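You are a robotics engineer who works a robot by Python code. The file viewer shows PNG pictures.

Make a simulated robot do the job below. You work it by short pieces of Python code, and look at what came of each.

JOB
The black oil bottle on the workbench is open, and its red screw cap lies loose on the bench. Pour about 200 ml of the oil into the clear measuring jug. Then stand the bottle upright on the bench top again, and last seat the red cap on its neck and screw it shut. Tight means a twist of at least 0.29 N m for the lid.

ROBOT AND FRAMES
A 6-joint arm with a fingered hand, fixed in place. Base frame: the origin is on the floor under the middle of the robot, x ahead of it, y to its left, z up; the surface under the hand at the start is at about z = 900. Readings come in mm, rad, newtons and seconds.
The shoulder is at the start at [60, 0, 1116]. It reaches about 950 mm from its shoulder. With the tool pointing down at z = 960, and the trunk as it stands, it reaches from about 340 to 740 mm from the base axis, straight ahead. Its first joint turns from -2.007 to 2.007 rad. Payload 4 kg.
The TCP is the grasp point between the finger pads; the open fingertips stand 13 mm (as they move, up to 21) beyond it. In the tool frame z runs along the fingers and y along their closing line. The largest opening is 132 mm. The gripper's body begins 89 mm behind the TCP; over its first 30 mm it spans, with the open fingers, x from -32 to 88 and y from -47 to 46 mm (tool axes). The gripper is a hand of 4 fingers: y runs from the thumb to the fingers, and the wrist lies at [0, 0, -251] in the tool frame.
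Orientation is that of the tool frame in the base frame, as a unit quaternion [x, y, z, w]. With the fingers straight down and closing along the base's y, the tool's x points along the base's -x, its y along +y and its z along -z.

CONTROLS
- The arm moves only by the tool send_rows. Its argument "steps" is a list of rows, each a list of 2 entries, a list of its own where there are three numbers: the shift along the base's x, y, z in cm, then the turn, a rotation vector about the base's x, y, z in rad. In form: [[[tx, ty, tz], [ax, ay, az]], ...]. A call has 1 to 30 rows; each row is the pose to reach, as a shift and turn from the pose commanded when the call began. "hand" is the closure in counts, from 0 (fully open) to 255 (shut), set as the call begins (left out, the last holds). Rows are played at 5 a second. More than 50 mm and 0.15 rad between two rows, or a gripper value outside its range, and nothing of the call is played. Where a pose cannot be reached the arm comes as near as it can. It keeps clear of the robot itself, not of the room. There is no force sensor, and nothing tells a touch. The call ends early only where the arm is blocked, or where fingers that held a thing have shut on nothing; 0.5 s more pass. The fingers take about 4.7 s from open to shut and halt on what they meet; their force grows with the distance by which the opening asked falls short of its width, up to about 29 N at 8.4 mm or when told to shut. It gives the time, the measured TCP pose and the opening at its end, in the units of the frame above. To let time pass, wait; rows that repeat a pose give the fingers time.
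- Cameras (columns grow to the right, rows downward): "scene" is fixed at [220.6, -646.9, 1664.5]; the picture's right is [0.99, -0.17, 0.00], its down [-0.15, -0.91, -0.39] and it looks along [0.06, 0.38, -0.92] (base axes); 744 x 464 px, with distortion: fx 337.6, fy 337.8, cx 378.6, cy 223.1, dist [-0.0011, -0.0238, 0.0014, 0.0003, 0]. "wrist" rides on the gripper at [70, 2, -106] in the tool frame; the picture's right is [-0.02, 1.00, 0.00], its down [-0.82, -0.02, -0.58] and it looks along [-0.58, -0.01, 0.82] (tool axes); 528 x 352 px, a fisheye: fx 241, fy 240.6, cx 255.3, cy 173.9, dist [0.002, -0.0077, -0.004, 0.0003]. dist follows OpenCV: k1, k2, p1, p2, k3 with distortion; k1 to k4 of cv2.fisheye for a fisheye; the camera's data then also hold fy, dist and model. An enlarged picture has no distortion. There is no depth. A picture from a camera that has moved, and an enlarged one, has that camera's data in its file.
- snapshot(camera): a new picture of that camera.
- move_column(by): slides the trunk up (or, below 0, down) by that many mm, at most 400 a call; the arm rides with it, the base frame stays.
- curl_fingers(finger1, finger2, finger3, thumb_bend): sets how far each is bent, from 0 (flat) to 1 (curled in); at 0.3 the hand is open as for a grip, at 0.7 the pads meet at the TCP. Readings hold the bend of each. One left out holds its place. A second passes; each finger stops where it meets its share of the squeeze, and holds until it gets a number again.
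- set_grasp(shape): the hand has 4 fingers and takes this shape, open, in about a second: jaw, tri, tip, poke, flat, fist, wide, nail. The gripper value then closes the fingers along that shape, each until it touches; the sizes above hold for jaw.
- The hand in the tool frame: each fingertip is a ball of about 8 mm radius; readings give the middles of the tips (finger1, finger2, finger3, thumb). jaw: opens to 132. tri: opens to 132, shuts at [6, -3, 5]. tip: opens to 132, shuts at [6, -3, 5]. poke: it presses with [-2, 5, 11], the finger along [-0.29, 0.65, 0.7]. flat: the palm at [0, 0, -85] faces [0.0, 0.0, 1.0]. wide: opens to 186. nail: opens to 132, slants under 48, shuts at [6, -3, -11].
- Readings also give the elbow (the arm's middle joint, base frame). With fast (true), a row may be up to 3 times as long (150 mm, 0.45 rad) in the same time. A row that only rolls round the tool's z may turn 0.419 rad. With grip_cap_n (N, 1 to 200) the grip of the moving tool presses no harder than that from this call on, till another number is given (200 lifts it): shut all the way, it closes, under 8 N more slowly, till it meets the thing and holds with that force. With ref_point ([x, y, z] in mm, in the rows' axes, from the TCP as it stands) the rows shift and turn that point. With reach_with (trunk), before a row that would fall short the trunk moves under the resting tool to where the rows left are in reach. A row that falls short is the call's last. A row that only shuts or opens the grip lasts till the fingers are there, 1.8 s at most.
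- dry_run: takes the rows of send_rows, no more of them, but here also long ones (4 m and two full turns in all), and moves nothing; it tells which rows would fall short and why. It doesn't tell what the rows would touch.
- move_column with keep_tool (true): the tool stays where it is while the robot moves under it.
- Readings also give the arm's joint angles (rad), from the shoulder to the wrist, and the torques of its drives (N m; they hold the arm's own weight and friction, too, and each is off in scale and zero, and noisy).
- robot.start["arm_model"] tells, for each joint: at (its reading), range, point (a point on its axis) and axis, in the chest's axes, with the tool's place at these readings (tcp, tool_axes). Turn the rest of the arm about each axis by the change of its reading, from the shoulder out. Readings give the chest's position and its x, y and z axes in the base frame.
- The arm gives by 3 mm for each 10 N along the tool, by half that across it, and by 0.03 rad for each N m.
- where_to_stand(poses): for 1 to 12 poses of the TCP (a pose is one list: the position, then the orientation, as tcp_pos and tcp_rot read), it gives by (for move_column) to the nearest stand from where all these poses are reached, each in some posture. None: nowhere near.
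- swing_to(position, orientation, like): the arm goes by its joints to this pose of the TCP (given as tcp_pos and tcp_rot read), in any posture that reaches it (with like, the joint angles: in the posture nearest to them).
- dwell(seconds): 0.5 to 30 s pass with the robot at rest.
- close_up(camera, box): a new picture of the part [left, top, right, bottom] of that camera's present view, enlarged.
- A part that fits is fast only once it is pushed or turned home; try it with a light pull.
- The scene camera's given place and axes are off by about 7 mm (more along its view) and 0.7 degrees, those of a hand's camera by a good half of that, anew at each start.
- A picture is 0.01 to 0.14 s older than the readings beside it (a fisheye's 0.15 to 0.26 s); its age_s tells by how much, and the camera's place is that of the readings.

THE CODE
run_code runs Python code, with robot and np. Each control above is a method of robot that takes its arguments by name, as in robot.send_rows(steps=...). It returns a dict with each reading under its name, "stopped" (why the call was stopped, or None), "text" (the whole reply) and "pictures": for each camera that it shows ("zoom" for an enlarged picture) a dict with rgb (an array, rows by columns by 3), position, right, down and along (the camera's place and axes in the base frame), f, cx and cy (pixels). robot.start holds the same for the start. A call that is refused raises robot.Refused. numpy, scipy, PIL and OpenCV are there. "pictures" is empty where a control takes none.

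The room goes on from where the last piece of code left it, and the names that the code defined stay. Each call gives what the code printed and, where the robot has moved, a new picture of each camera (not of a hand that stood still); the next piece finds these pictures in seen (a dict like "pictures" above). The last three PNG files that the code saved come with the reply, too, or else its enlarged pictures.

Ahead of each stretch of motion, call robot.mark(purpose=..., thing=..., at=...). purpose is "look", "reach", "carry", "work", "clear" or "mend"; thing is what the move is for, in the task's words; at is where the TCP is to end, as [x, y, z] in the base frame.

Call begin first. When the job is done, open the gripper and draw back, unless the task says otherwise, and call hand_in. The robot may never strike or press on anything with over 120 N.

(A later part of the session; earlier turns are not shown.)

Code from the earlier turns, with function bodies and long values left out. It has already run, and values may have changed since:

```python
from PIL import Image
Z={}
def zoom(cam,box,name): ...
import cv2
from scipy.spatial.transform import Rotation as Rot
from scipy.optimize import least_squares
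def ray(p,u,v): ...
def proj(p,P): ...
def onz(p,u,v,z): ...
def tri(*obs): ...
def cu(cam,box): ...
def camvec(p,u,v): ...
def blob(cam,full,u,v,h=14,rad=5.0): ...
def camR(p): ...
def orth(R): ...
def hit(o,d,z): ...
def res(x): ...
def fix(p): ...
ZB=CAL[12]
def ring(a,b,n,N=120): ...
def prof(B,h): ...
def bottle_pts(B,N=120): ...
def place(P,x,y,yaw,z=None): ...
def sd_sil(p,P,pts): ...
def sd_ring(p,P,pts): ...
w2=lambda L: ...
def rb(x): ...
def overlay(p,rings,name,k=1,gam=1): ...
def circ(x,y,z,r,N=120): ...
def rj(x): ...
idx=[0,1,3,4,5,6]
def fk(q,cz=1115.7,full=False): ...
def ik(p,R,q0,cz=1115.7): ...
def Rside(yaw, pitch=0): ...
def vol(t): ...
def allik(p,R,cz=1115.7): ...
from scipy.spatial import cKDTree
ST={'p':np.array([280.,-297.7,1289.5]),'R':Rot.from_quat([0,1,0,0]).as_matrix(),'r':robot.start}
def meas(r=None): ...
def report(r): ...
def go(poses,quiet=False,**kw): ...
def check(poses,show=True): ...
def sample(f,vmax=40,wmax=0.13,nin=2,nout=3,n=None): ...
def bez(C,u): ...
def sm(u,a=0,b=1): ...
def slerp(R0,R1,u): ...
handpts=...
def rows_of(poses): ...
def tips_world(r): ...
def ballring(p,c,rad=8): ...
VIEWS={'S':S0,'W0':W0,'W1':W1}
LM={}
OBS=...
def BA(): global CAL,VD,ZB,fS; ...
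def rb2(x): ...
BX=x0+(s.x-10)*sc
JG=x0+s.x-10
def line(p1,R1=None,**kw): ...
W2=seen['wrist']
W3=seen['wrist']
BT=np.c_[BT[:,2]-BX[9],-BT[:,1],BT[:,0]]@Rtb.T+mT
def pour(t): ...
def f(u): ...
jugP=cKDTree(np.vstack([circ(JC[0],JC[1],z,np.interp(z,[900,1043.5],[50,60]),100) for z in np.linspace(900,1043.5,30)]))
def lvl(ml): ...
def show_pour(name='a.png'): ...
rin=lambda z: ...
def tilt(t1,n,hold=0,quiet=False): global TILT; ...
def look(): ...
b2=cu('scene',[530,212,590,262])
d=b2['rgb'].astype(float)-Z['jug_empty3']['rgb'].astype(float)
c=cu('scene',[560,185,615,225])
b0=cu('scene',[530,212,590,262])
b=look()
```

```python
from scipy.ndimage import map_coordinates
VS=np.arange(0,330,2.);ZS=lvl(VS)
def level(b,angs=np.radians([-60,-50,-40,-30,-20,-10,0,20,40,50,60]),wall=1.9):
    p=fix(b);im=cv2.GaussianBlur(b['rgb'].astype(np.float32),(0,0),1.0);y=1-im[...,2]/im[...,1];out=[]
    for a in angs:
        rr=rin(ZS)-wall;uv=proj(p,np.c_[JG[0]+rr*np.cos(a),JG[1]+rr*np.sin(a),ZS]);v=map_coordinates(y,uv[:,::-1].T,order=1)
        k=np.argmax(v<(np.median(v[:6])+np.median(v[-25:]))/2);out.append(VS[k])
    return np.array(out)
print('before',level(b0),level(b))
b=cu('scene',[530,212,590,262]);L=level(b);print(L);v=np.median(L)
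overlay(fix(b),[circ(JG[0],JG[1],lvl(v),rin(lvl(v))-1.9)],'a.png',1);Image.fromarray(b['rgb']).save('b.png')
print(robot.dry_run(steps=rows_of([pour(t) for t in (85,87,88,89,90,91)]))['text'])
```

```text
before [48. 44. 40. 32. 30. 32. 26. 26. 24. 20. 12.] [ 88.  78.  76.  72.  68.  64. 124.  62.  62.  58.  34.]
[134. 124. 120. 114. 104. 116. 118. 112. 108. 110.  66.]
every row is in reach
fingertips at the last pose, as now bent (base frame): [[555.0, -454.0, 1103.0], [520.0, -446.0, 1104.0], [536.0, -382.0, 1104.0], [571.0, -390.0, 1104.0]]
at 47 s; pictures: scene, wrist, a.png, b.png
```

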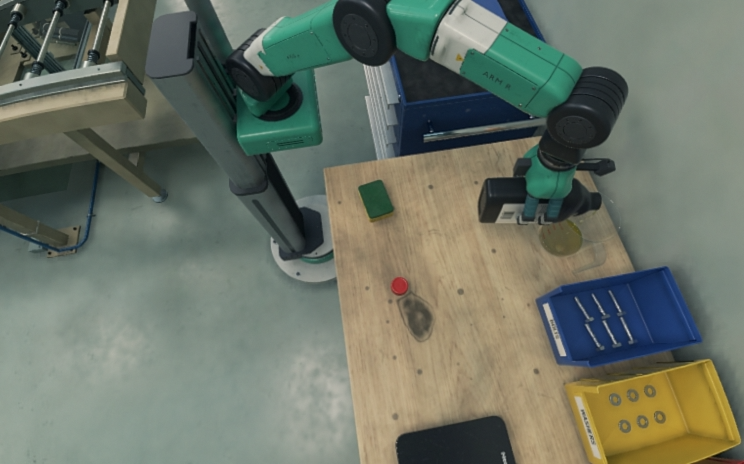

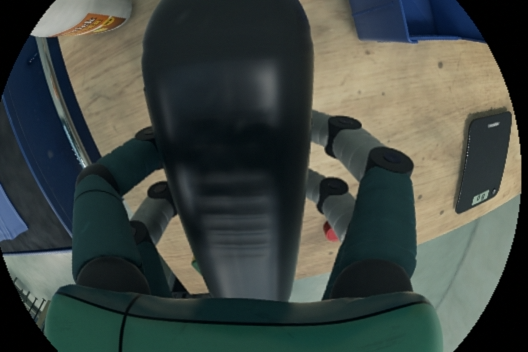

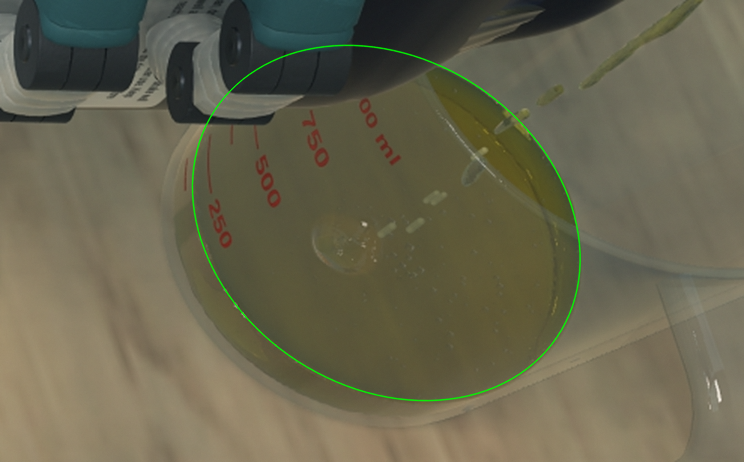

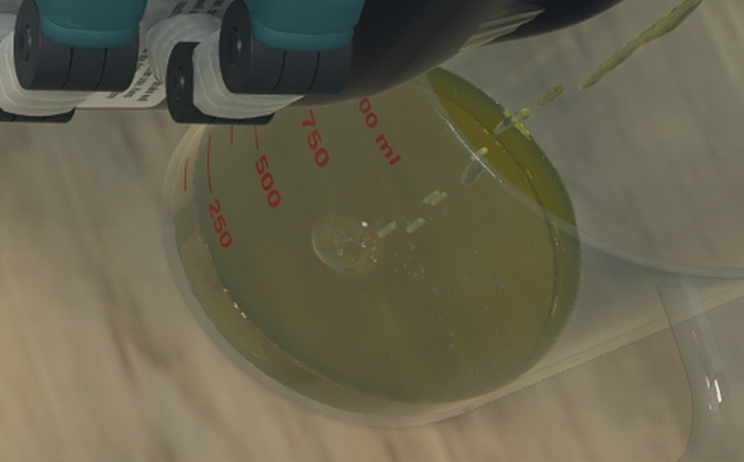

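```python
import time
AN=np.radians([-40,-30,-20,-10,0,10,20,30,40])
print('start',level(cu('scene',[530,212,590,262]),AN))
tilt(86.8,5)
hist=[]
for i in range(45):
    b=cu('scene',[530,212,590,262]);v=float(np.median(level(b,AN)));hist.append(v)
    if len(hist)>1 and min(hist[-2:])>=192: break
print(hist);Image.fromarray(b['rgb']).save('c.png')
if hist[-1]>=188:
    tilt(70,6)
b=look();print(level(b,AN))
```

```text
start [136. 130. 120. 134. 132. 122. 132. 128. 130.]
t 51.7 stopped None pos [ 542.5 -420.9 1106.1] err [-0.933 -1.159  0.602] rerr [ 0.002  0.001 -0.001] open 52.9
 q [0.726, 0.892, 0.0, 0.717, 0.028, 1.484, 1.089] tau [0.01, -33.21, 0.0, -4.8, -0.09, 0.02, -0.1] chest 1116.1
 tips [[17.8, 30.3, 4.8], [-16.7, 31.0, 4.6], [-18.2, -34.7, 4.8], [18.5, -35.8, 3.6]] [0.57, 0.56, 0.54, 0.52]
[150.0, 150.0, 150.0, 150.0, 152.0, 160.0, 160.0, 160.0, 162.0, 166.0, 166.0, 168.0, 170.0, 172.0, 172.0, 172.0, 178.0, 178.0, 180.0, 178.0, 180.0, 182.0, 178.0, 184.0, 178.0, 182.0, 188.0, 190.0, 190.0, 190.0, 190.0, 192.0, 190.0, 190.0, 190.0, 196.0, 190.0, 196.0, 188.0, 198.0, 192.0]
t 57.8 stopped None pos [ 543.1 -419.8 1094.4] err [-0.235 -0.081 -0.265] rerr [-0.002  0.002 -0.003] open 52.9
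 q [0.787, 0.668, 0.0, 1.246, 0.229, 0.941, 0.922] tau [0.12, -29.15, 0.21, -5.03, 0.21, -0.58, -0.07] chest 1116.1
 tips [[17.8, 30.3, 4.8], [-16.7, 31.0, 4.6], [-18.2, -34.7, 4.8], [18.5, -35.8, 3.6]] [0.57, 0.56, 0.54, 0.52]
[182. 164. 142. 190. 192. 164. 172. 166.   0.]
at 58 s; pictures: scene, wrist, c.png, a.png, b.png
```

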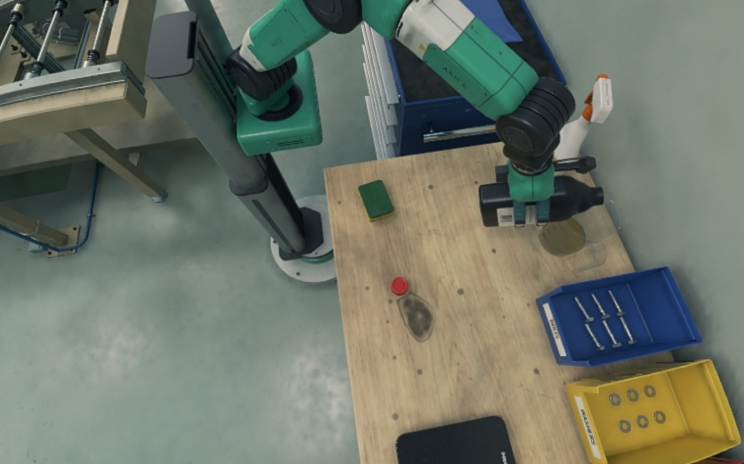

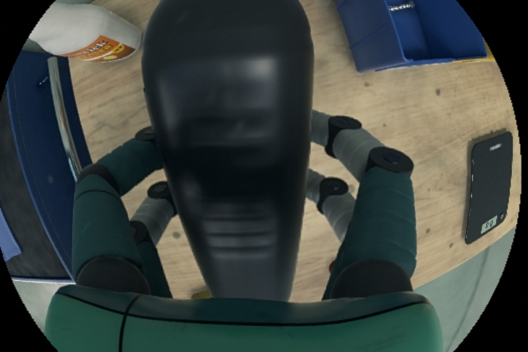

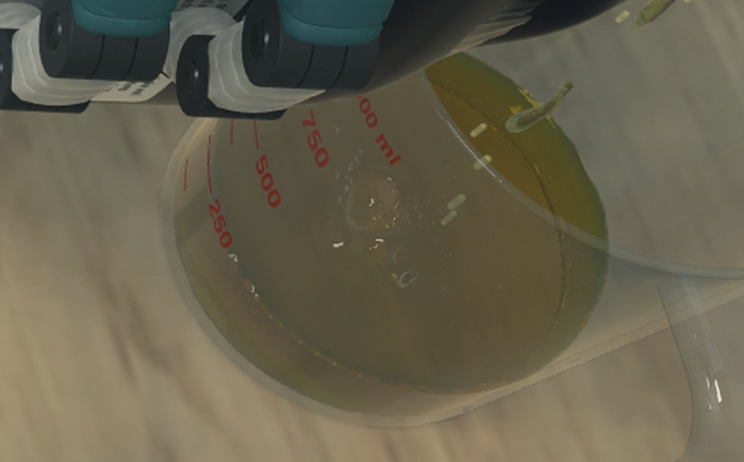

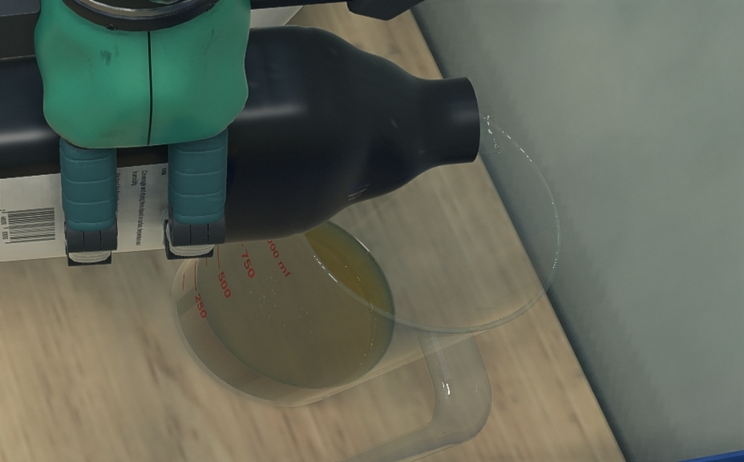

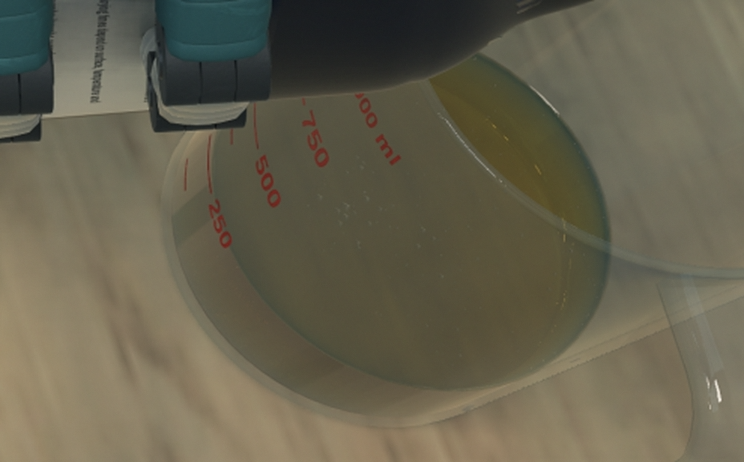

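```python
b=cu('scene',[530,212,590,262]);p=fix(b)
pts=[(212,170),(218,210),(240,265),(290,328),(350,368),(440,390),(530,370),(590,315),(610,250),(597,180),(555,110),(485,57)]
x0=np.array([930,50.]);s=least_squares(lambda y:sd_ring(p,circ(JG[0],JG[1],*(x0+y-10)),pts),[10,10.],diff_step=0.005);z,r_=x0+s.x-10
print(z,r_,rin(z)-r_,np.interp(z,ZS,VS),s.fun)
overlay(p,[circ(JG[0],JG[1],lvl(200),rin(lvl(200))-1.9)],'a.png',2,.8)
show_pour('b.png')
```

```text
930.8425122986692 49.745147620793986 2.0835994391477612 208.16337651839376 [ 1.662  2.412  1.431 -1.384 -2.812 -2.159  0.593  0.373 -1.183 -0.039 -0.798  1.731]
lip [-25.646   5.283  68.566]
at 58 s; pictures: a.png, b.png
```

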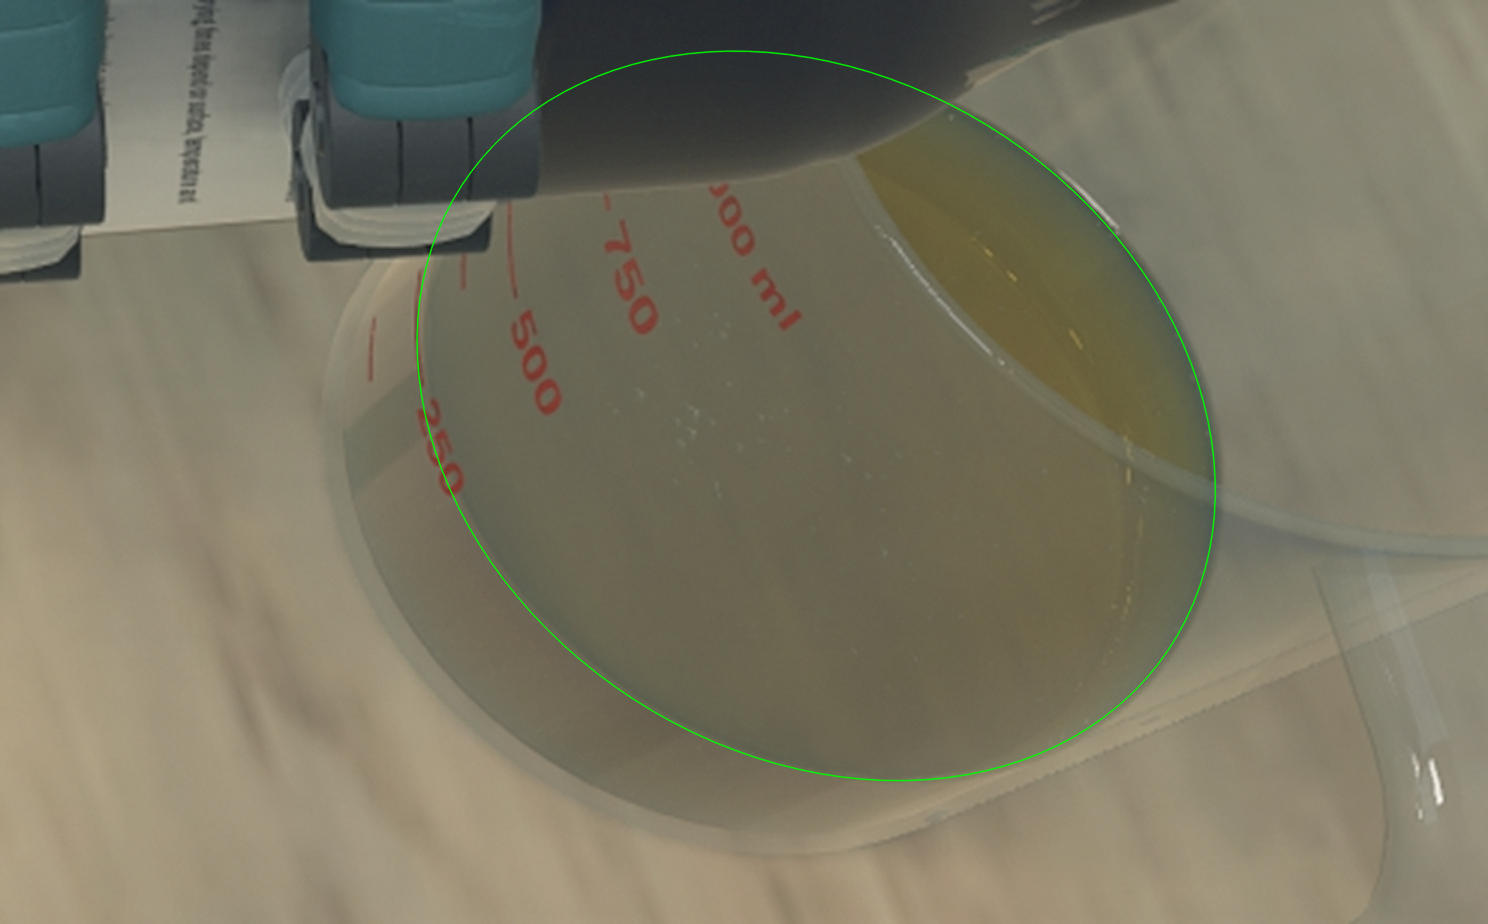

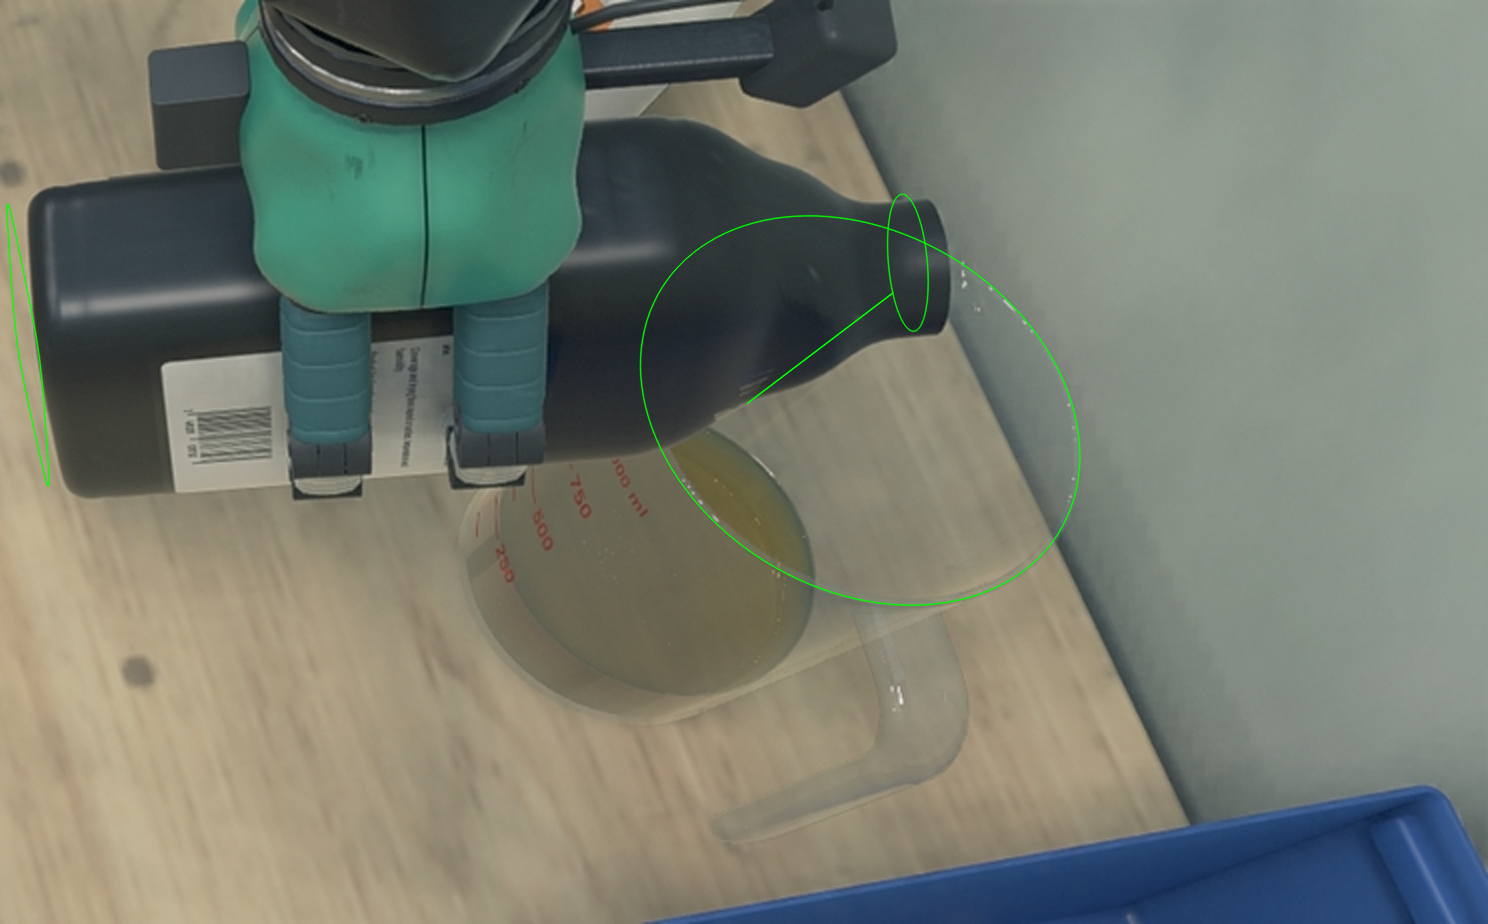

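```python
YS=-0.2;Rs2=Rside(YS)@Rot.from_euler('z',0.018).as_matrix()
ps=np.array([437.,-436.,987.5]);pe=ps+[0,0,12]
pa,Ra=ST['p'].copy(),ST['R'].copy()
def f(u):
    s=min(1,u/0.88);s=1-(1-s)**1.25
    return bez([pa,pa+[-30,2,4],pe+[5,0,75],pe],u),slerp(Ra,Rs2,s)
path=sample(f,vmax=18,wmax=0.08,nin=2,nout=3);path[-1]=(pe,Rs2);Q=check(path)
cl=[int(jugP.query(BT@R.T+p+[5,0,0])[0].min()) for p,R in path];print(len(path),cl,[int((BT@R.T+p)[:,2].min()) for p,R in path])
print('wrist',fk(Q[-1],1116,True)[2][4])
d=robot.dry_run(steps=rows_of(path));print(d['text'])
if 'would fall short' not in d['text'] and min(cl)>=12 and len(path)<=30:
    robot.mark(purpose='carry',thing='black oil bottle',at=list(map(float,ps)))
    r=go(path)
    W4=robot.snapshot(camera='wrist')['pictures']['wrist']
    Image.fromarray(np.hstack([(255*(w['rgb']/255.)**.6).astype(np.uint8) for w in (W3,W4)])).save('a.png')
    p=fix(cu('scene',[330,170,530,310]));pp,R=meas();Bw=(BT@R.T+pp).reshape(-1,120,3)
    overlay(p,[Bw[-1],Bw[0]],'b.png',2,.8)
```

```text
[ 542. -420. 1095.] d 1 0.026 [0.8  0.65 1.29 0.26 0.9  0.89] dq 0.04 
[ 539. -420. 1095.] d 3 0.052 [0.81 0.62 1.36 0.32 0.82 0.82] dq 0.08 
[ 534. -420. 1095.] d 5 0.078 [0.84 0.59 1.46 0.44 0.72 0.7 ] dq 0.13 
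[ 529. -420. 1095.] d 5 0.078 [0.86 0.56 1.56 0.6  0.63 0.53] dq 0.17 
[ 523. -420. 1094.] d 6 0.078 [0.89 0.53 1.65 0.8  0.57 0.31] dq 0.21 
[ 517. -421. 1093.] d 6 0.078 [0.92 0.52 1.73 1.04 0.54 0.06] dq 0.26 
[ 510. -422. 1091.] d 7 0.078 [ 0.96  0.51  1.8   1.29  0.54 -0.21] dq 0.27 
[ 504. -423. 1088.] d 7 0.078 [ 0.99  0.51  1.87  1.52  0.58 -0.47] dq 0.25 
[ 497. -424. 1086.] d 8 0.078 [ 1.02  0.52  1.93  1.71  0.65 -0.68] dq 0.21 
[ 489. -425. 1082.] d 8 0.078 [ 1.05  0.54  1.98  1.84  0.74 -0.85] dq 0.17 
[ 482. -427. 1078.] d 9 0.077 [ 1.09  0.57  2.03  1.94  0.85 -0.99] dq 0.14 
[ 475. -428. 1072.] d 9 0.077 [ 1.12  0.61  2.06  2.01  0.96 -1.1 ] dq 0.11 
[ 468. -430. 1066.] d 10 0.077 [ 1.15  0.66  2.09  2.06  1.07 -1.19] dq 0.12 
[ 461. -431. 1059.] d 10 0.076 [ 1.17  0.72  2.11  2.09  1.19 -1.27] dq 0.12 
[ 454. -433. 1050.] d 11 0.075 [ 1.2   0.78  2.11  2.1   1.3  -1.34] dq 0.11 
[ 447. -434. 1039.] d 13 0.073 [ 1.22  0.85  2.11  2.11  1.41 -1.4 ] dq 0.11 
[ 442. -435. 1025.] d 15 0.063 [ 1.23  0.93  2.09  2.11  1.51 -1.45] dq 0.10 
[ 439. -436. 1013.] d 13 0.002 [ 1.24  0.96  2.08  2.1   1.52 -1.47] dq 0.03 
[ 437. -436. 1004.] d 9 0.000 [ 1.24  0.99  2.07  2.1   1.53 -1.48] dq 0.02 
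[ 437. -436. 1000.] d 4 0.000 [ 1.24  1.    2.07  2.1   1.53 -1.49] dq 0.01 
20 [14, 19, 25, 32, 39, 46, 53, 59, 67, 73, 80, 87, 94, 100, 106, 113, 119, 122, 123, 123] [1001, 999, 995, 991, 988, 985, 982, 979, 976, 973, 970, 967, 963, 959, 953, 946, 936, 924, 915, 910]
wrist [ 190.612 -386.049  999.422]
every row is in reach
fingertips at the last pose, as now bent (base frame): [[436.0, -467.0, 1017.0], [436.0, -467.0, 981.0], [449.0, -403.0, 982.0], [448.0, -402.0, 1018.0]]
t 62.6 stopped None pos [ 437.5 -436.1  997.4] err [ 0.5 -0.1 -2.1] rerr [ 0.002  0.    -0.001] open 52.8
 q [1.243, 0.998, 0.0, 2.068, 2.098, 1.532, -1.487] tau [-0.63, -28.97, 0.09, -1.21, -0.01, 3.16, -0.07] chest 1116.1
 tips [[17.8, 30.3, 4.8], [-16.7, 31.0, 4.6], [-18.2, -34.7, 4.8], [18.5, -35.8, 3.6]] [0.57, 0.56, 0.54, 0.52]
at 63 s; pictures: scene, wrist, a.png, b.png
```

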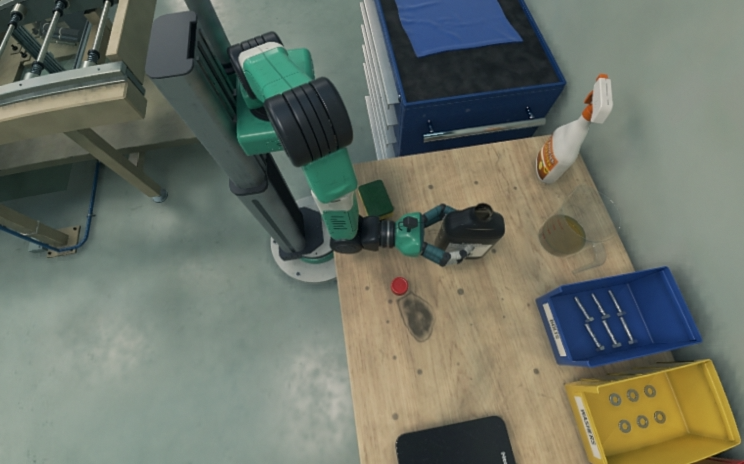

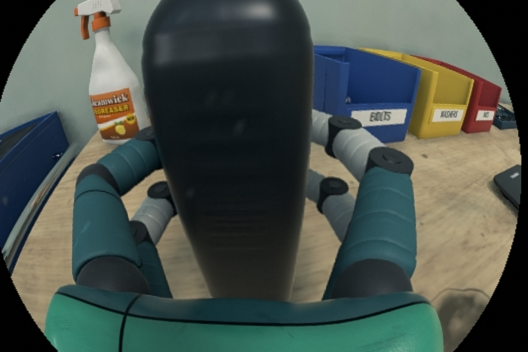

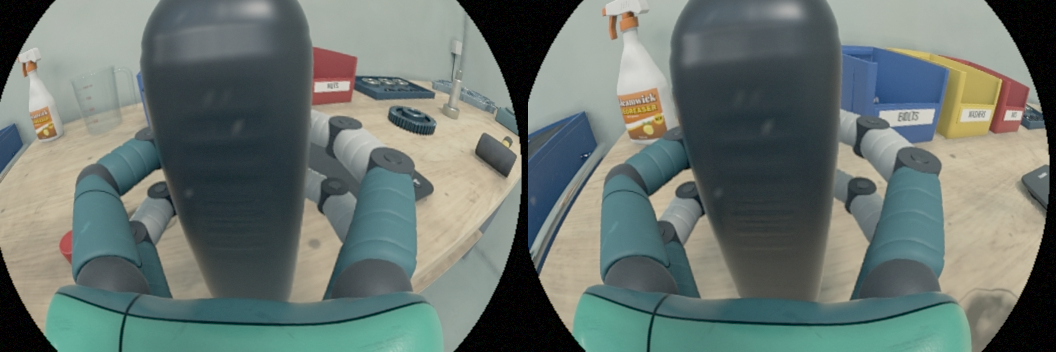

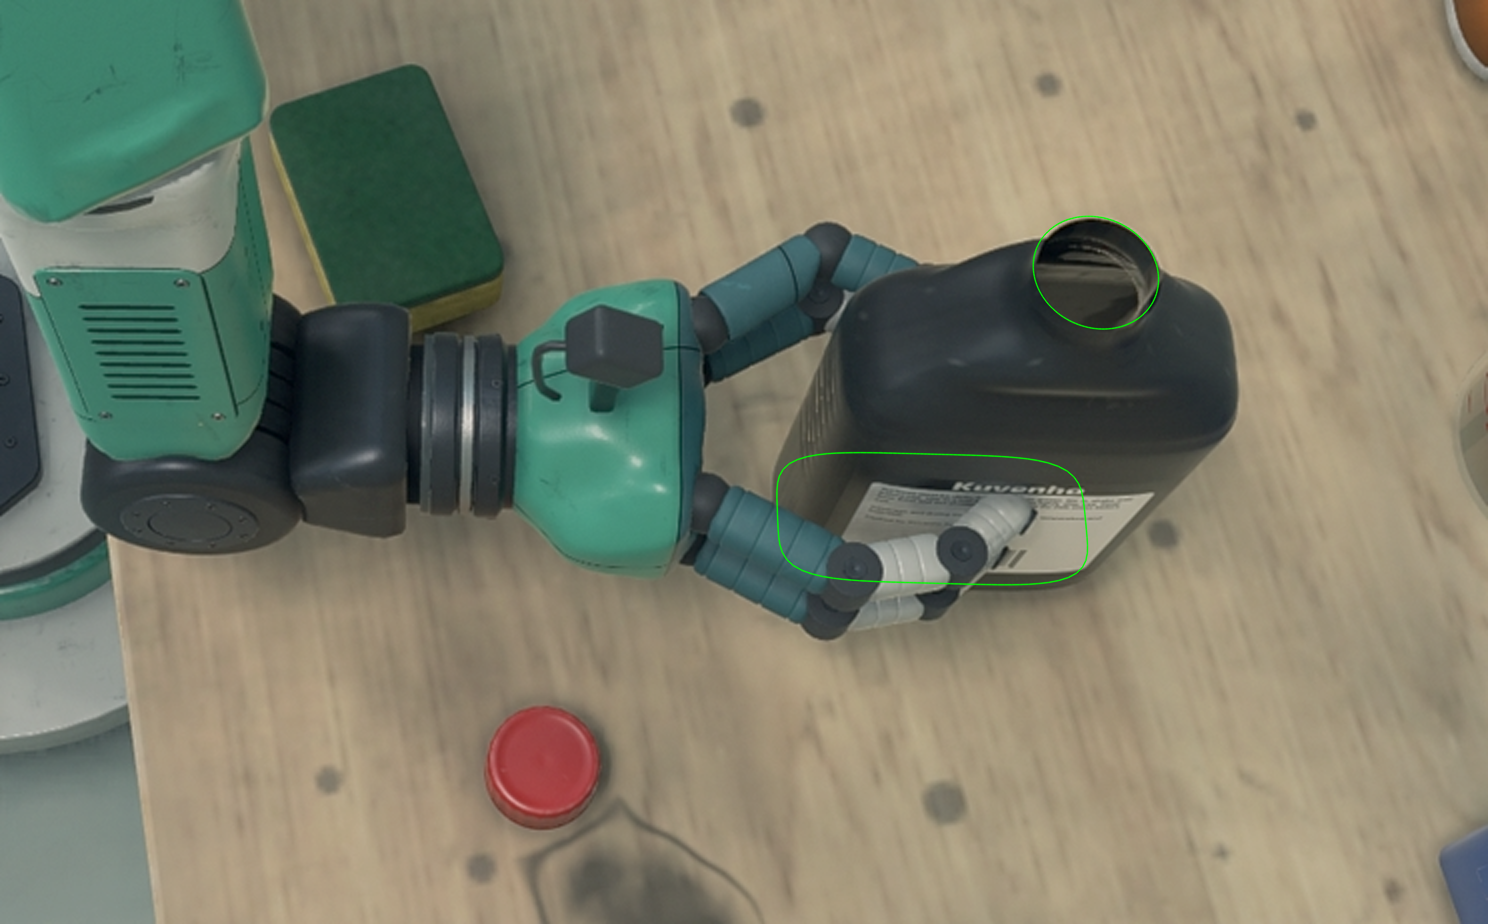

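```python
r=go(line(ps+[0,0,-0.8],n=4))
robot.mark(purpose='clear',thing='black oil bottle',at=list(map(float,ps-85*Rs2[:,2]+[0,0,25])))
r=go([(ST['p'],ST['R'])],hand=85)
Z['s5']=cu('scene',[425,190,525,270]);Image.fromarray(Z['s5']['rgb']).save('a.png')
```

```text
t 63.6 stopped None pos [ 435.4 -437.6  985.8] err [-1.6 -1.6 -0.9] rerr [ 0.005 -0.    -0.001] open 52.8
 q [1.246, 1.03, 0.0, 2.056, 2.096, 1.541, -1.501] tau [-0.99, -28.93, 0.08, -1.07, -0.01, 2.98, -0.06] chest 1116.1
 tips [[17.8, 30.3, 4.8], [-16.7, 31.0, 4.6], [-18.2, -34.7, 4.8], [18.5, -35.8, 3.6]] [0.57, 0.56, 0.54, 0.52]
t 64.9 stopped None pos [ 435.6 -437.7  985.8] err [-1.4 -1.7 -0.9] rerr [ 0.003  0.    -0.003] open 88.2
 q [1.246, 1.03, 0.0, 2.054, 2.096, 1.541, -1.501] tau [-0.11, -24.34, 0.15, -0.41, -0.12, 1.58, -0.08] chest 1115.1
 tips [[18.0, 52.0, 5.4], [-18.7, 52.7, 4.6], [-18.0, -52.0, 4.9], [18.5, -52.2, 5.4]] [0.43, 0.43, 0.43, 0.44]
at 65 s; pictures: scene, wrist, a.png
```

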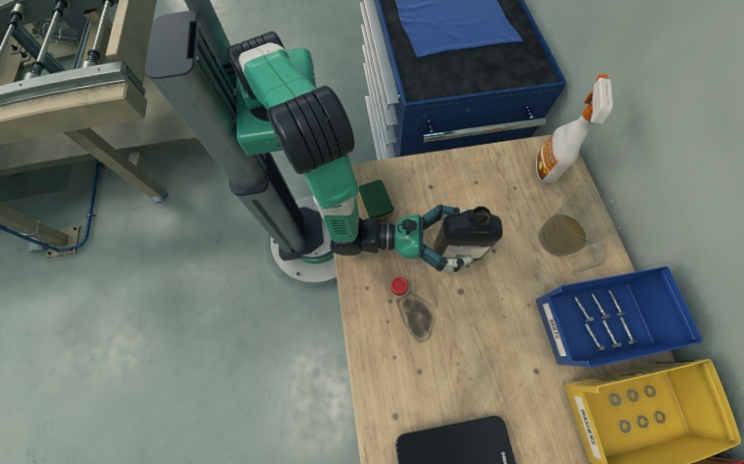

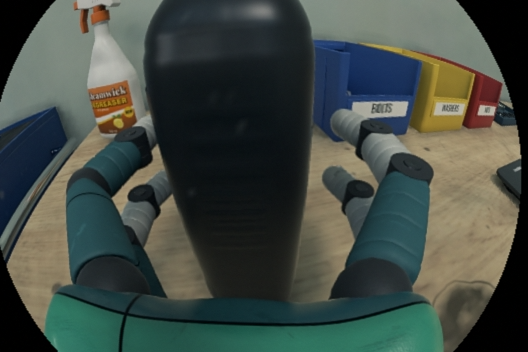

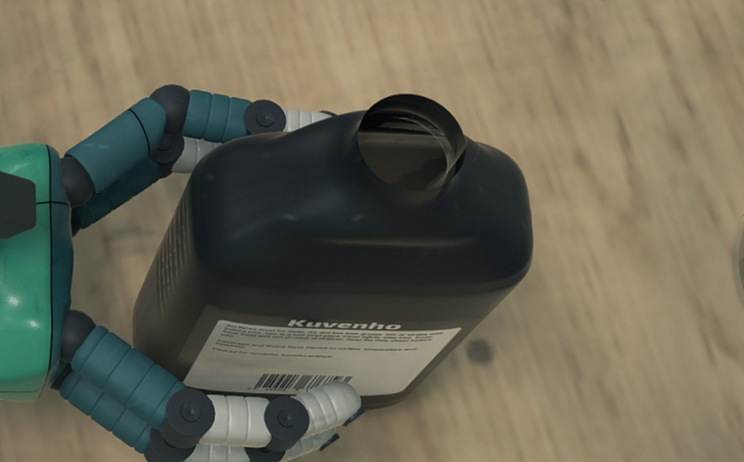

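```python
W5=seen['wrist'];r5=ST['r']
pa=ST['p'].copy();pe=pa-85*Rs2[:,2]+[0,0,72]
path=sample(lambda u:(bez([pa,pa-50*Rs2[:,2]+[0,0,20],pe],u),Rs2),vmax=28,nin=2,nout=1);check(path)
robot.mark(purpose='clear',thing='black oil bottle',at=list(map(float,pe)))
r=go(path);r6=r
W6=robot.snapshot(camera='wrist')['pictures']['wrist']
Z['w6_neck']=cu('wrist',[212,0,302,90]);Z['w6_jug']=cu('wrist',[175,45,275,145]);Z['s6_neck']=cu('scene',[452,195,514,235])
Image.fromarray(np.hstack([Z['w6_neck']['rgb'],Z['w6_jug']['rgb']])).save('a.png');Image.fromarray((255*(Z['s6_neck']['rgb']/255.)**.6).astype(np.uint8)).save('b.png')
```

```text
[ 429. -434.  990.] d 8 0.000 [ 1.26  1.02  2.07  2.08  1.55 -1.51] dq 0.02 
[ 415. -432.  998.] d 17 0.000 [ 1.29  0.99  2.11  2.05  1.55 -1.52] dq 0.03 
[ 395. -427. 1012.] d 25 0.000 [ 1.34  0.95  2.15  2.    1.56 -1.52] dq 0.05 
[ 377. -424. 1029.] d 25 0.000 [ 1.39  0.9   2.19  1.96  1.55 -1.51] dq 0.05 
[ 361. -421. 1048.] d 25 0.000 [ 1.43  0.85  2.23  1.92  1.55 -1.49] dq 0.06 
[ 354. -419. 1059.] d 13 0.000 [ 1.44  0.82  2.24  1.9   1.54 -1.47] dq 0.03 
t 66.5 stopped None pos [ 354.6 -419.2 1057.6] err [ 0.906 -0.087 -1.1  ] rerr [ 0.005 -0.    -0.001] open 88.3
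 q [1.442, 0.819, 0.0, 2.239, 1.901, 1.543, -1.471] tau [-0.44, -22.16, 0.14, -0.69, -0.18, 1.7, -0.03] chest 1115.1
 tips [[18.0, 52.0, 5.4], [-18.7, 52.7, 4.6], [-18.0, -52.0, 4.9], [18.5, -52.2, 5.4]] [0.43, 0.43, 0.43, 0.44]
at 67 s; pictures: scene, wrist, a.png, b.png
```

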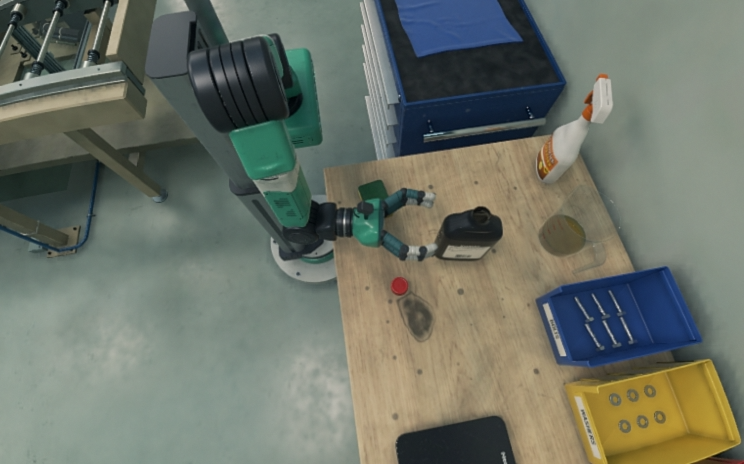

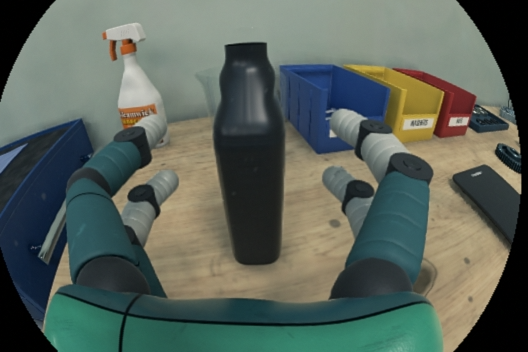

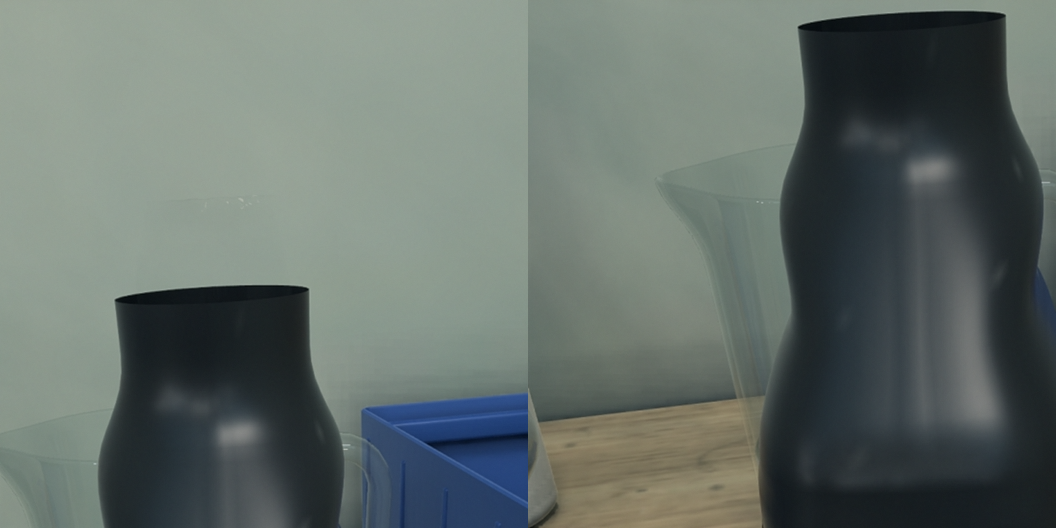

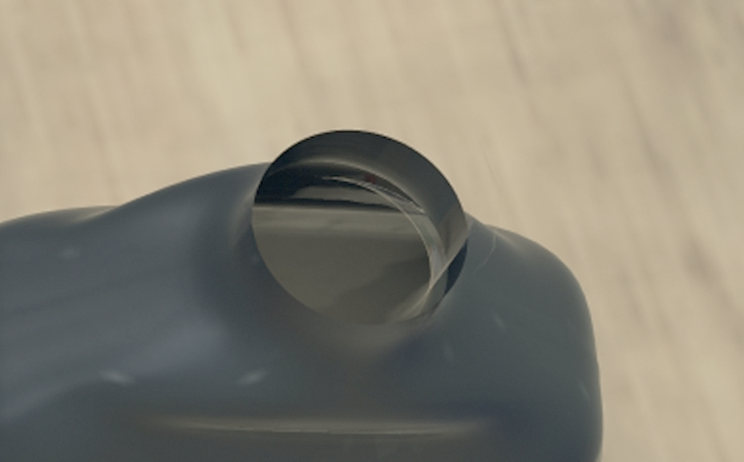

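```python
ims=[cu('wrist',[218,8,278,68]) for i in range(4)];Z['w6_n2']=ims[0]
av=np.mean([i['rgb'].astype(float) for i in ims],0);hp=av-cv2.GaussianBlur(av,(0,0),12)
Image.fromarray(np.hstack([av,np.clip(128+12*cv2.GaussianBlur(hp,(0,0),1),0,255)]).astype(np.uint8)).save('a.png')
VIEWS['W6']=W6;w=fix(W6);print({k:proj(w,LM[k])[0].round(0).tolist() for k in LM if k.startswith('sp')})
cr=[]
for k in ('sp4',):
    v,c=blob('wrist',W6,*proj(w,LM[k])[0],h=18,rad=10);OBS.append(('W6',k,v,.0008));cr.append(c)
OBS+=[('W6','neck',camvec(Z['w6_neck'],212,294.5),.0008),('S','neck',camvec(Z['s6_neck'],359.5,227.5),.0005)]
LM['neck']=np.array([444,-438,1110.])
VIEWS['W2']=W2
for n,c in [('250',(286,395.3)),('500',(255,342)),('750',(224.5,289.3)),('1000',(194,234.8))]: OBS.append(('W2',n,camvec(Z['w2_jug'],*c),.0007))
LM['captop']=np.array([289,-500,921.])
OBS+=[('S','captop',camvec(Z['s_cap'],357,222),.0006),('W0','captop',camvec(Z['w_cap'],268,287),.001),('W2','captop',camvec(Z['w2_cap'],274,206),.004)]
BA();print(LM['neck'],LM['captop'],LM['250'])
F={k:fix(v) for k,v in Z.items()}
N=LM['neck']
overlay(F['w6_neck'],[circ(*N,17),circ(N[0],N[1],N[2]+16,17)],'o1.png');overlay(F['s6_neck'],[circ(*N,17),circ(N[0],N[1],N[2]+16,17)],'o2.png',1,.6)
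Image.fromarray(np.hstack([np.array(Image.open('o1.png'))[:462],np.array(Image.open('o2.png'))])).save('b.png')
C=LM['captop'];L_=[]
for k in('s_cap','w_cap','w2_cap'):
    overlay(F[k],[circ(C[0],C[1],C[2]-1,18.5),circ(C[0],C[1],ZB,19.5)],'o1.png');a=np.array(Image.open('o1.png'))[:462];L_.append(a[:,200:520] if k=='s_cap' else a[:,100:])
Image.fromarray(np.hstack(L_)).save('c.png')
import os;os.remove('o1.png');os.remove('o2.png')
```

```text
{'sp0': [121.0, 457.0], 'sp1': [120.0, 263.0], 'sp2': [139.0, 201.0], 'sp3': [257.0, 187.0], 'sp4': [336.0, 224.0], 'sp5': [377.0, 398.0], 'sp6': [394.0, 341.0], 'sp7': [431.0, 332.0], 'sp8': [471.0, 300.0], 'sp9': [468.0, 261.0], 'sp10': [512.0, 274.0]}
CAL [-1.7927, 1.5938, -13.4271, -0.0007, -0.0011, 0.0052, 2.7022, 3.8123, 1.6678, 0.0018, 0.0001, 0.0032, 898.4359] cost 13.74451697825172 max 2.081360895785115
sd [2.61  1.675 1.99  0.002 0.002 0.002 0.657 0.86  2.706 0.001 0.001 0.002 2.205]
{'W0': array([ 0.029,  0.102,  0.274, -0.   ,  0.   , -0.   ]), 'W1': array([-0.34 ,  0.   , -0.484,  0.001, -0.002, -0.001]), 'W6': array([ 0.022,  0.193, -0.067, -0.   ,  0.   ,  0.   ]), 'W2': array([ 0.364, -0.189,  0.294,  0.   ,  0.002,  0.001])}
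[ 446.072 -436.688 1109.922] [ 290.211 -499.877  919.67 ] [ 643.914 -439.247  935.62 ]
at 67 s; pictures: a.png, b.png, c.png
```

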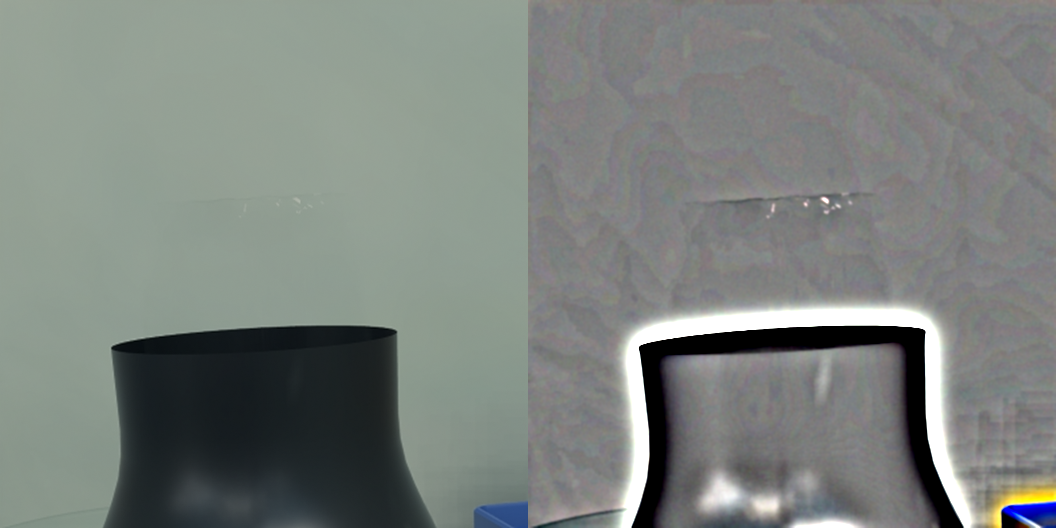

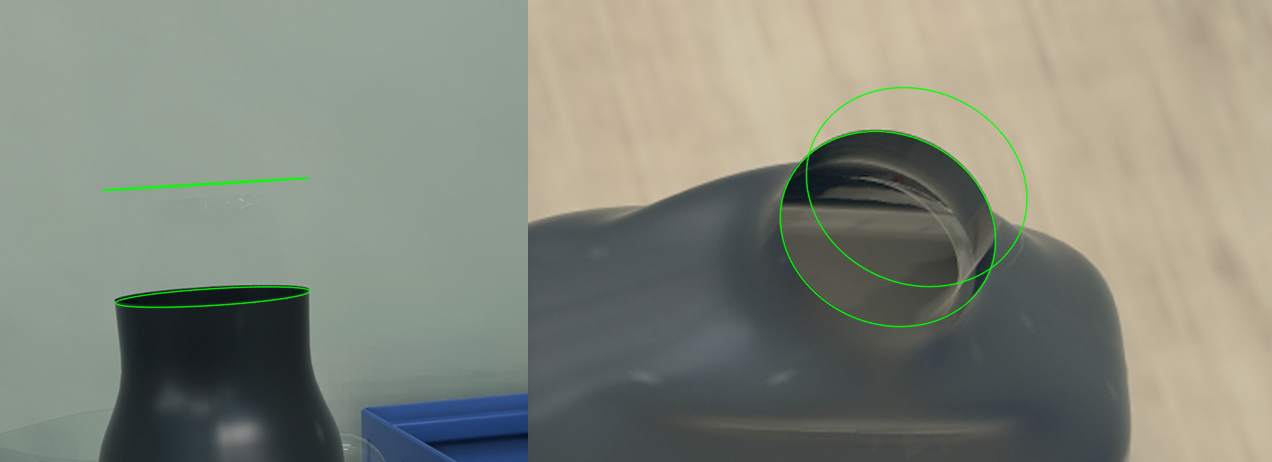

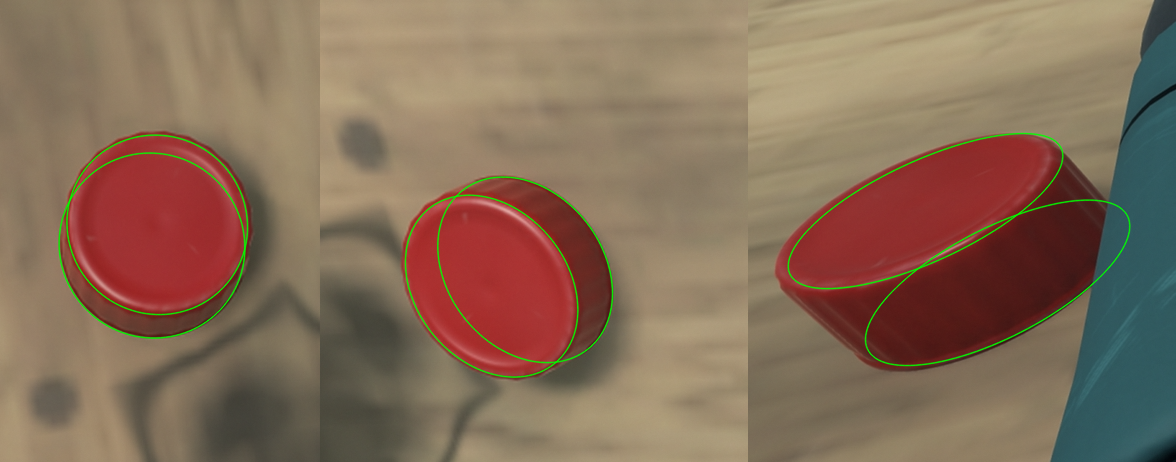

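```python
def Rdown(phi): return Rot.from_euler('z',phi).as_matrix()@np.diag([1.,-1,-1])
PH=np.radians(130);Rc=Rdown(PH);pc=np.array([289.7,-500.,917.]);pe=pc+[0,0,32]
pa=ST['p'].copy();qs=np.array(ST['r']['joint angles'])[idx];qs,_=ik(pa,ST['R'],qs);qg,e=ik(pe,Rc,[1.14,.8,1.2,0,1.2,-1.8]);print(qg,e)
def f(u):
    w=1-(1-min(1,u/0.92))**1.3
    return bez([pa,pa+[-30,-25,15],pe+[0,0,70],pe],u),fk(qs+(qg-qs)*w)[1]
path=sample(f,vmax=30,wmax=0.135);path[-1]=(pe,Rc);Q=check(path)
tree=cKDTree(place(bottle_pts(BX[3:]),N[0],N[1],YS).reshape(-1,3))
hp=handpts.copy();hp[:,1]=np.clip(hp[:,1],-68,68)
cl=[int(tree.query(hp@R.T+p)[0].min()) for p,R in path];print(len(path),cl,[int((hp@R.T+p)[:,2].min()) for p,R in path])
d=robot.dry_run(steps=rows_of(path));print(d['text'])
if 'would fall short' not in d['text'] and min(cl)>=20 and len(path)<=30:
    robot.mark(purpose='reach',thing='red screw cap',at=list(map(float,pc)))
    r=go(path,hand=140);r7=r
    W7=robot.snapshot(camera='wrist')['pictures']['wrist'];w=fix(W7);uv=proj(w,C-[0,0,10])[0]
    Z['w7_cap']=cu('wrist',[uv[0]-45,uv[1]-45,uv[0]+45,uv[1]+45])
    overlay(fix(Z['w7_cap']),[circ(C[0],C[1],C[2]-2,19.3),circ(C[0],C[1],ZB,19.7)],'a.png',2)
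```

```text
[ 1.14   0.773  1.512 -0.     0.857 -1.838] 7.024190732272881e-07
[ 353. -420. 1059.] d 2 0.043 [ 1.45  0.81  2.21  1.85  1.53 -1.46] dq 0.05 
[ 350. -422. 1060.] d 3 0.086 [ 1.47  0.81  2.14  1.75  1.5  -1.43] dq 0.10 
[ 347. -425. 1061.] d 5 0.130 [ 1.49  0.81  2.04  1.62  1.48 -1.38] dq 0.13 
[ 344. -428. 1061.] d 5 0.130 [ 1.49  0.82  1.94  1.49  1.47 -1.34] dq 0.13 
[ 340. -432. 1061.] d 5 0.130 [ 1.49  0.82  1.83  1.38  1.47 -1.31] dq 0.12 
[ 337. -436. 1060.] d 5 0.129 [ 1.49  0.83  1.73  1.27  1.49 -1.28] dq 0.11 
[ 334. -439. 1059.] d 5 0.129 [ 1.48  0.84  1.63  1.17  1.5  -1.27] dq 0.10 
[ 330. -443. 1057.] d 5 0.129 [ 1.46  0.86  1.54  1.07  1.53 -1.27] dq 0.10 
[ 327. -447. 1055.] d 6 0.129 [ 1.45  0.87  1.45  0.98  1.55 -1.27] dq 0.09 
[ 324. -451. 1052.] d 6 0.129 [ 1.43  0.88  1.37  0.89  1.56 -1.29] dq 0.09 
[ 320. -456. 1049.] d 6 0.129 [ 1.41  0.89  1.29  0.81  1.58 -1.32] dq 0.08 
[ 317. -460. 1045.] d 7 0.129 [ 1.38  0.89  1.23  0.73  1.58 -1.35] dq 0.08 
[ 314. -464. 1041.] d 7 0.129 [ 1.36  0.9   1.19  0.65  1.58 -1.4 ] dq 0.08 
[ 311. -469. 1036.] d 7 0.129 [ 1.34  0.89  1.16  0.57  1.56 -1.45] dq 0.08 
[ 308. -473. 1031.] d 8 0.129 [ 1.31  0.88  1.15  0.49  1.53 -1.51] dq 0.08 
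[ 305. -477. 1025.] d 8 0.129 [ 1.29  0.87  1.16  0.42  1.49 -1.57] dq 0.07 
[ 302. -481. 1018.] d 8 0.129 [ 1.26  0.85  1.18  0.35  1.42 -1.63] dq 0.07 
[ 299. -485. 1010.] d 9 0.129 [ 1.24  0.83  1.22  0.28  1.34 -1.69] dq 0.08 
[ 297. -489. 1002.] d 10 0.129 [ 1.21  0.8   1.28  0.21  1.25 -1.74] dq 0.09 
[ 294. -493.  992.] d 11 0.129 [ 1.19  0.78  1.35  0.14  1.14 -1.78] dq 0.11 
[ 292. -496.  981.] d 12 0.128 [ 1.16  0.76  1.42  0.07  1.02 -1.82] dq 0.12 
[ 291. -498.  969.] d 12 0.095 [ 1.14  0.75  1.49  0.01  0.92 -1.83] dq 0.10 
[ 290. -500.  956.] d 13 0.019 [ 1.14  0.76  1.51 -0.    0.87 -1.84] dq 0.04 
[ 290. -500.  949.] d 7 0.000 [ 1.14  0.77  1.51 -0.    0.86 -1.84] dq 0.02 
24 [52, 53, 54, 55, 55, 56, 53, 49, 45, 40, 36, 31, 26, 22, 20, 21, 27, 33, 39, 39, 40, 40, 42, 42] [1008, 1010, 1014, 1019, 1017, 1012, 1008, 1004, 1000, 996, 992, 989, 986, 983, 980, 978, 976, 973, 970, 967, 961, 955, 943, 936]
every row is in reach
fingertips at the last pose, as now bent (base frame): [[318.0, -453.0, 944.0], [341.0, -481.0, 944.0], [261.0, -548.0, 944.0], [238.0, -519.0, 944.0]]
t 71.7 stopped None pos [ 287.7 -500.2  948.4] err [-2.  -0.2 -0.6] rerr [-0.003 -0.001  0.002] open 58.7
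 q [1.143, 0.771, 0.0, 1.515, 0.0, 0.852, -1.843] tau [0.04, -25.95, 0.14, -2.49, -0.18, 0.16, -0.07] chest 1115.1
 tips [[18.5, 37.6, 4.7], [-17.9, 38.0, 5.9], [-18.3, -37.8, 6.0], [19.2, -37.7, 5.9]] [0.52, 0.52, 0.52, 0.52]
at 72 s; pictures: scene, wrist, a.png
```

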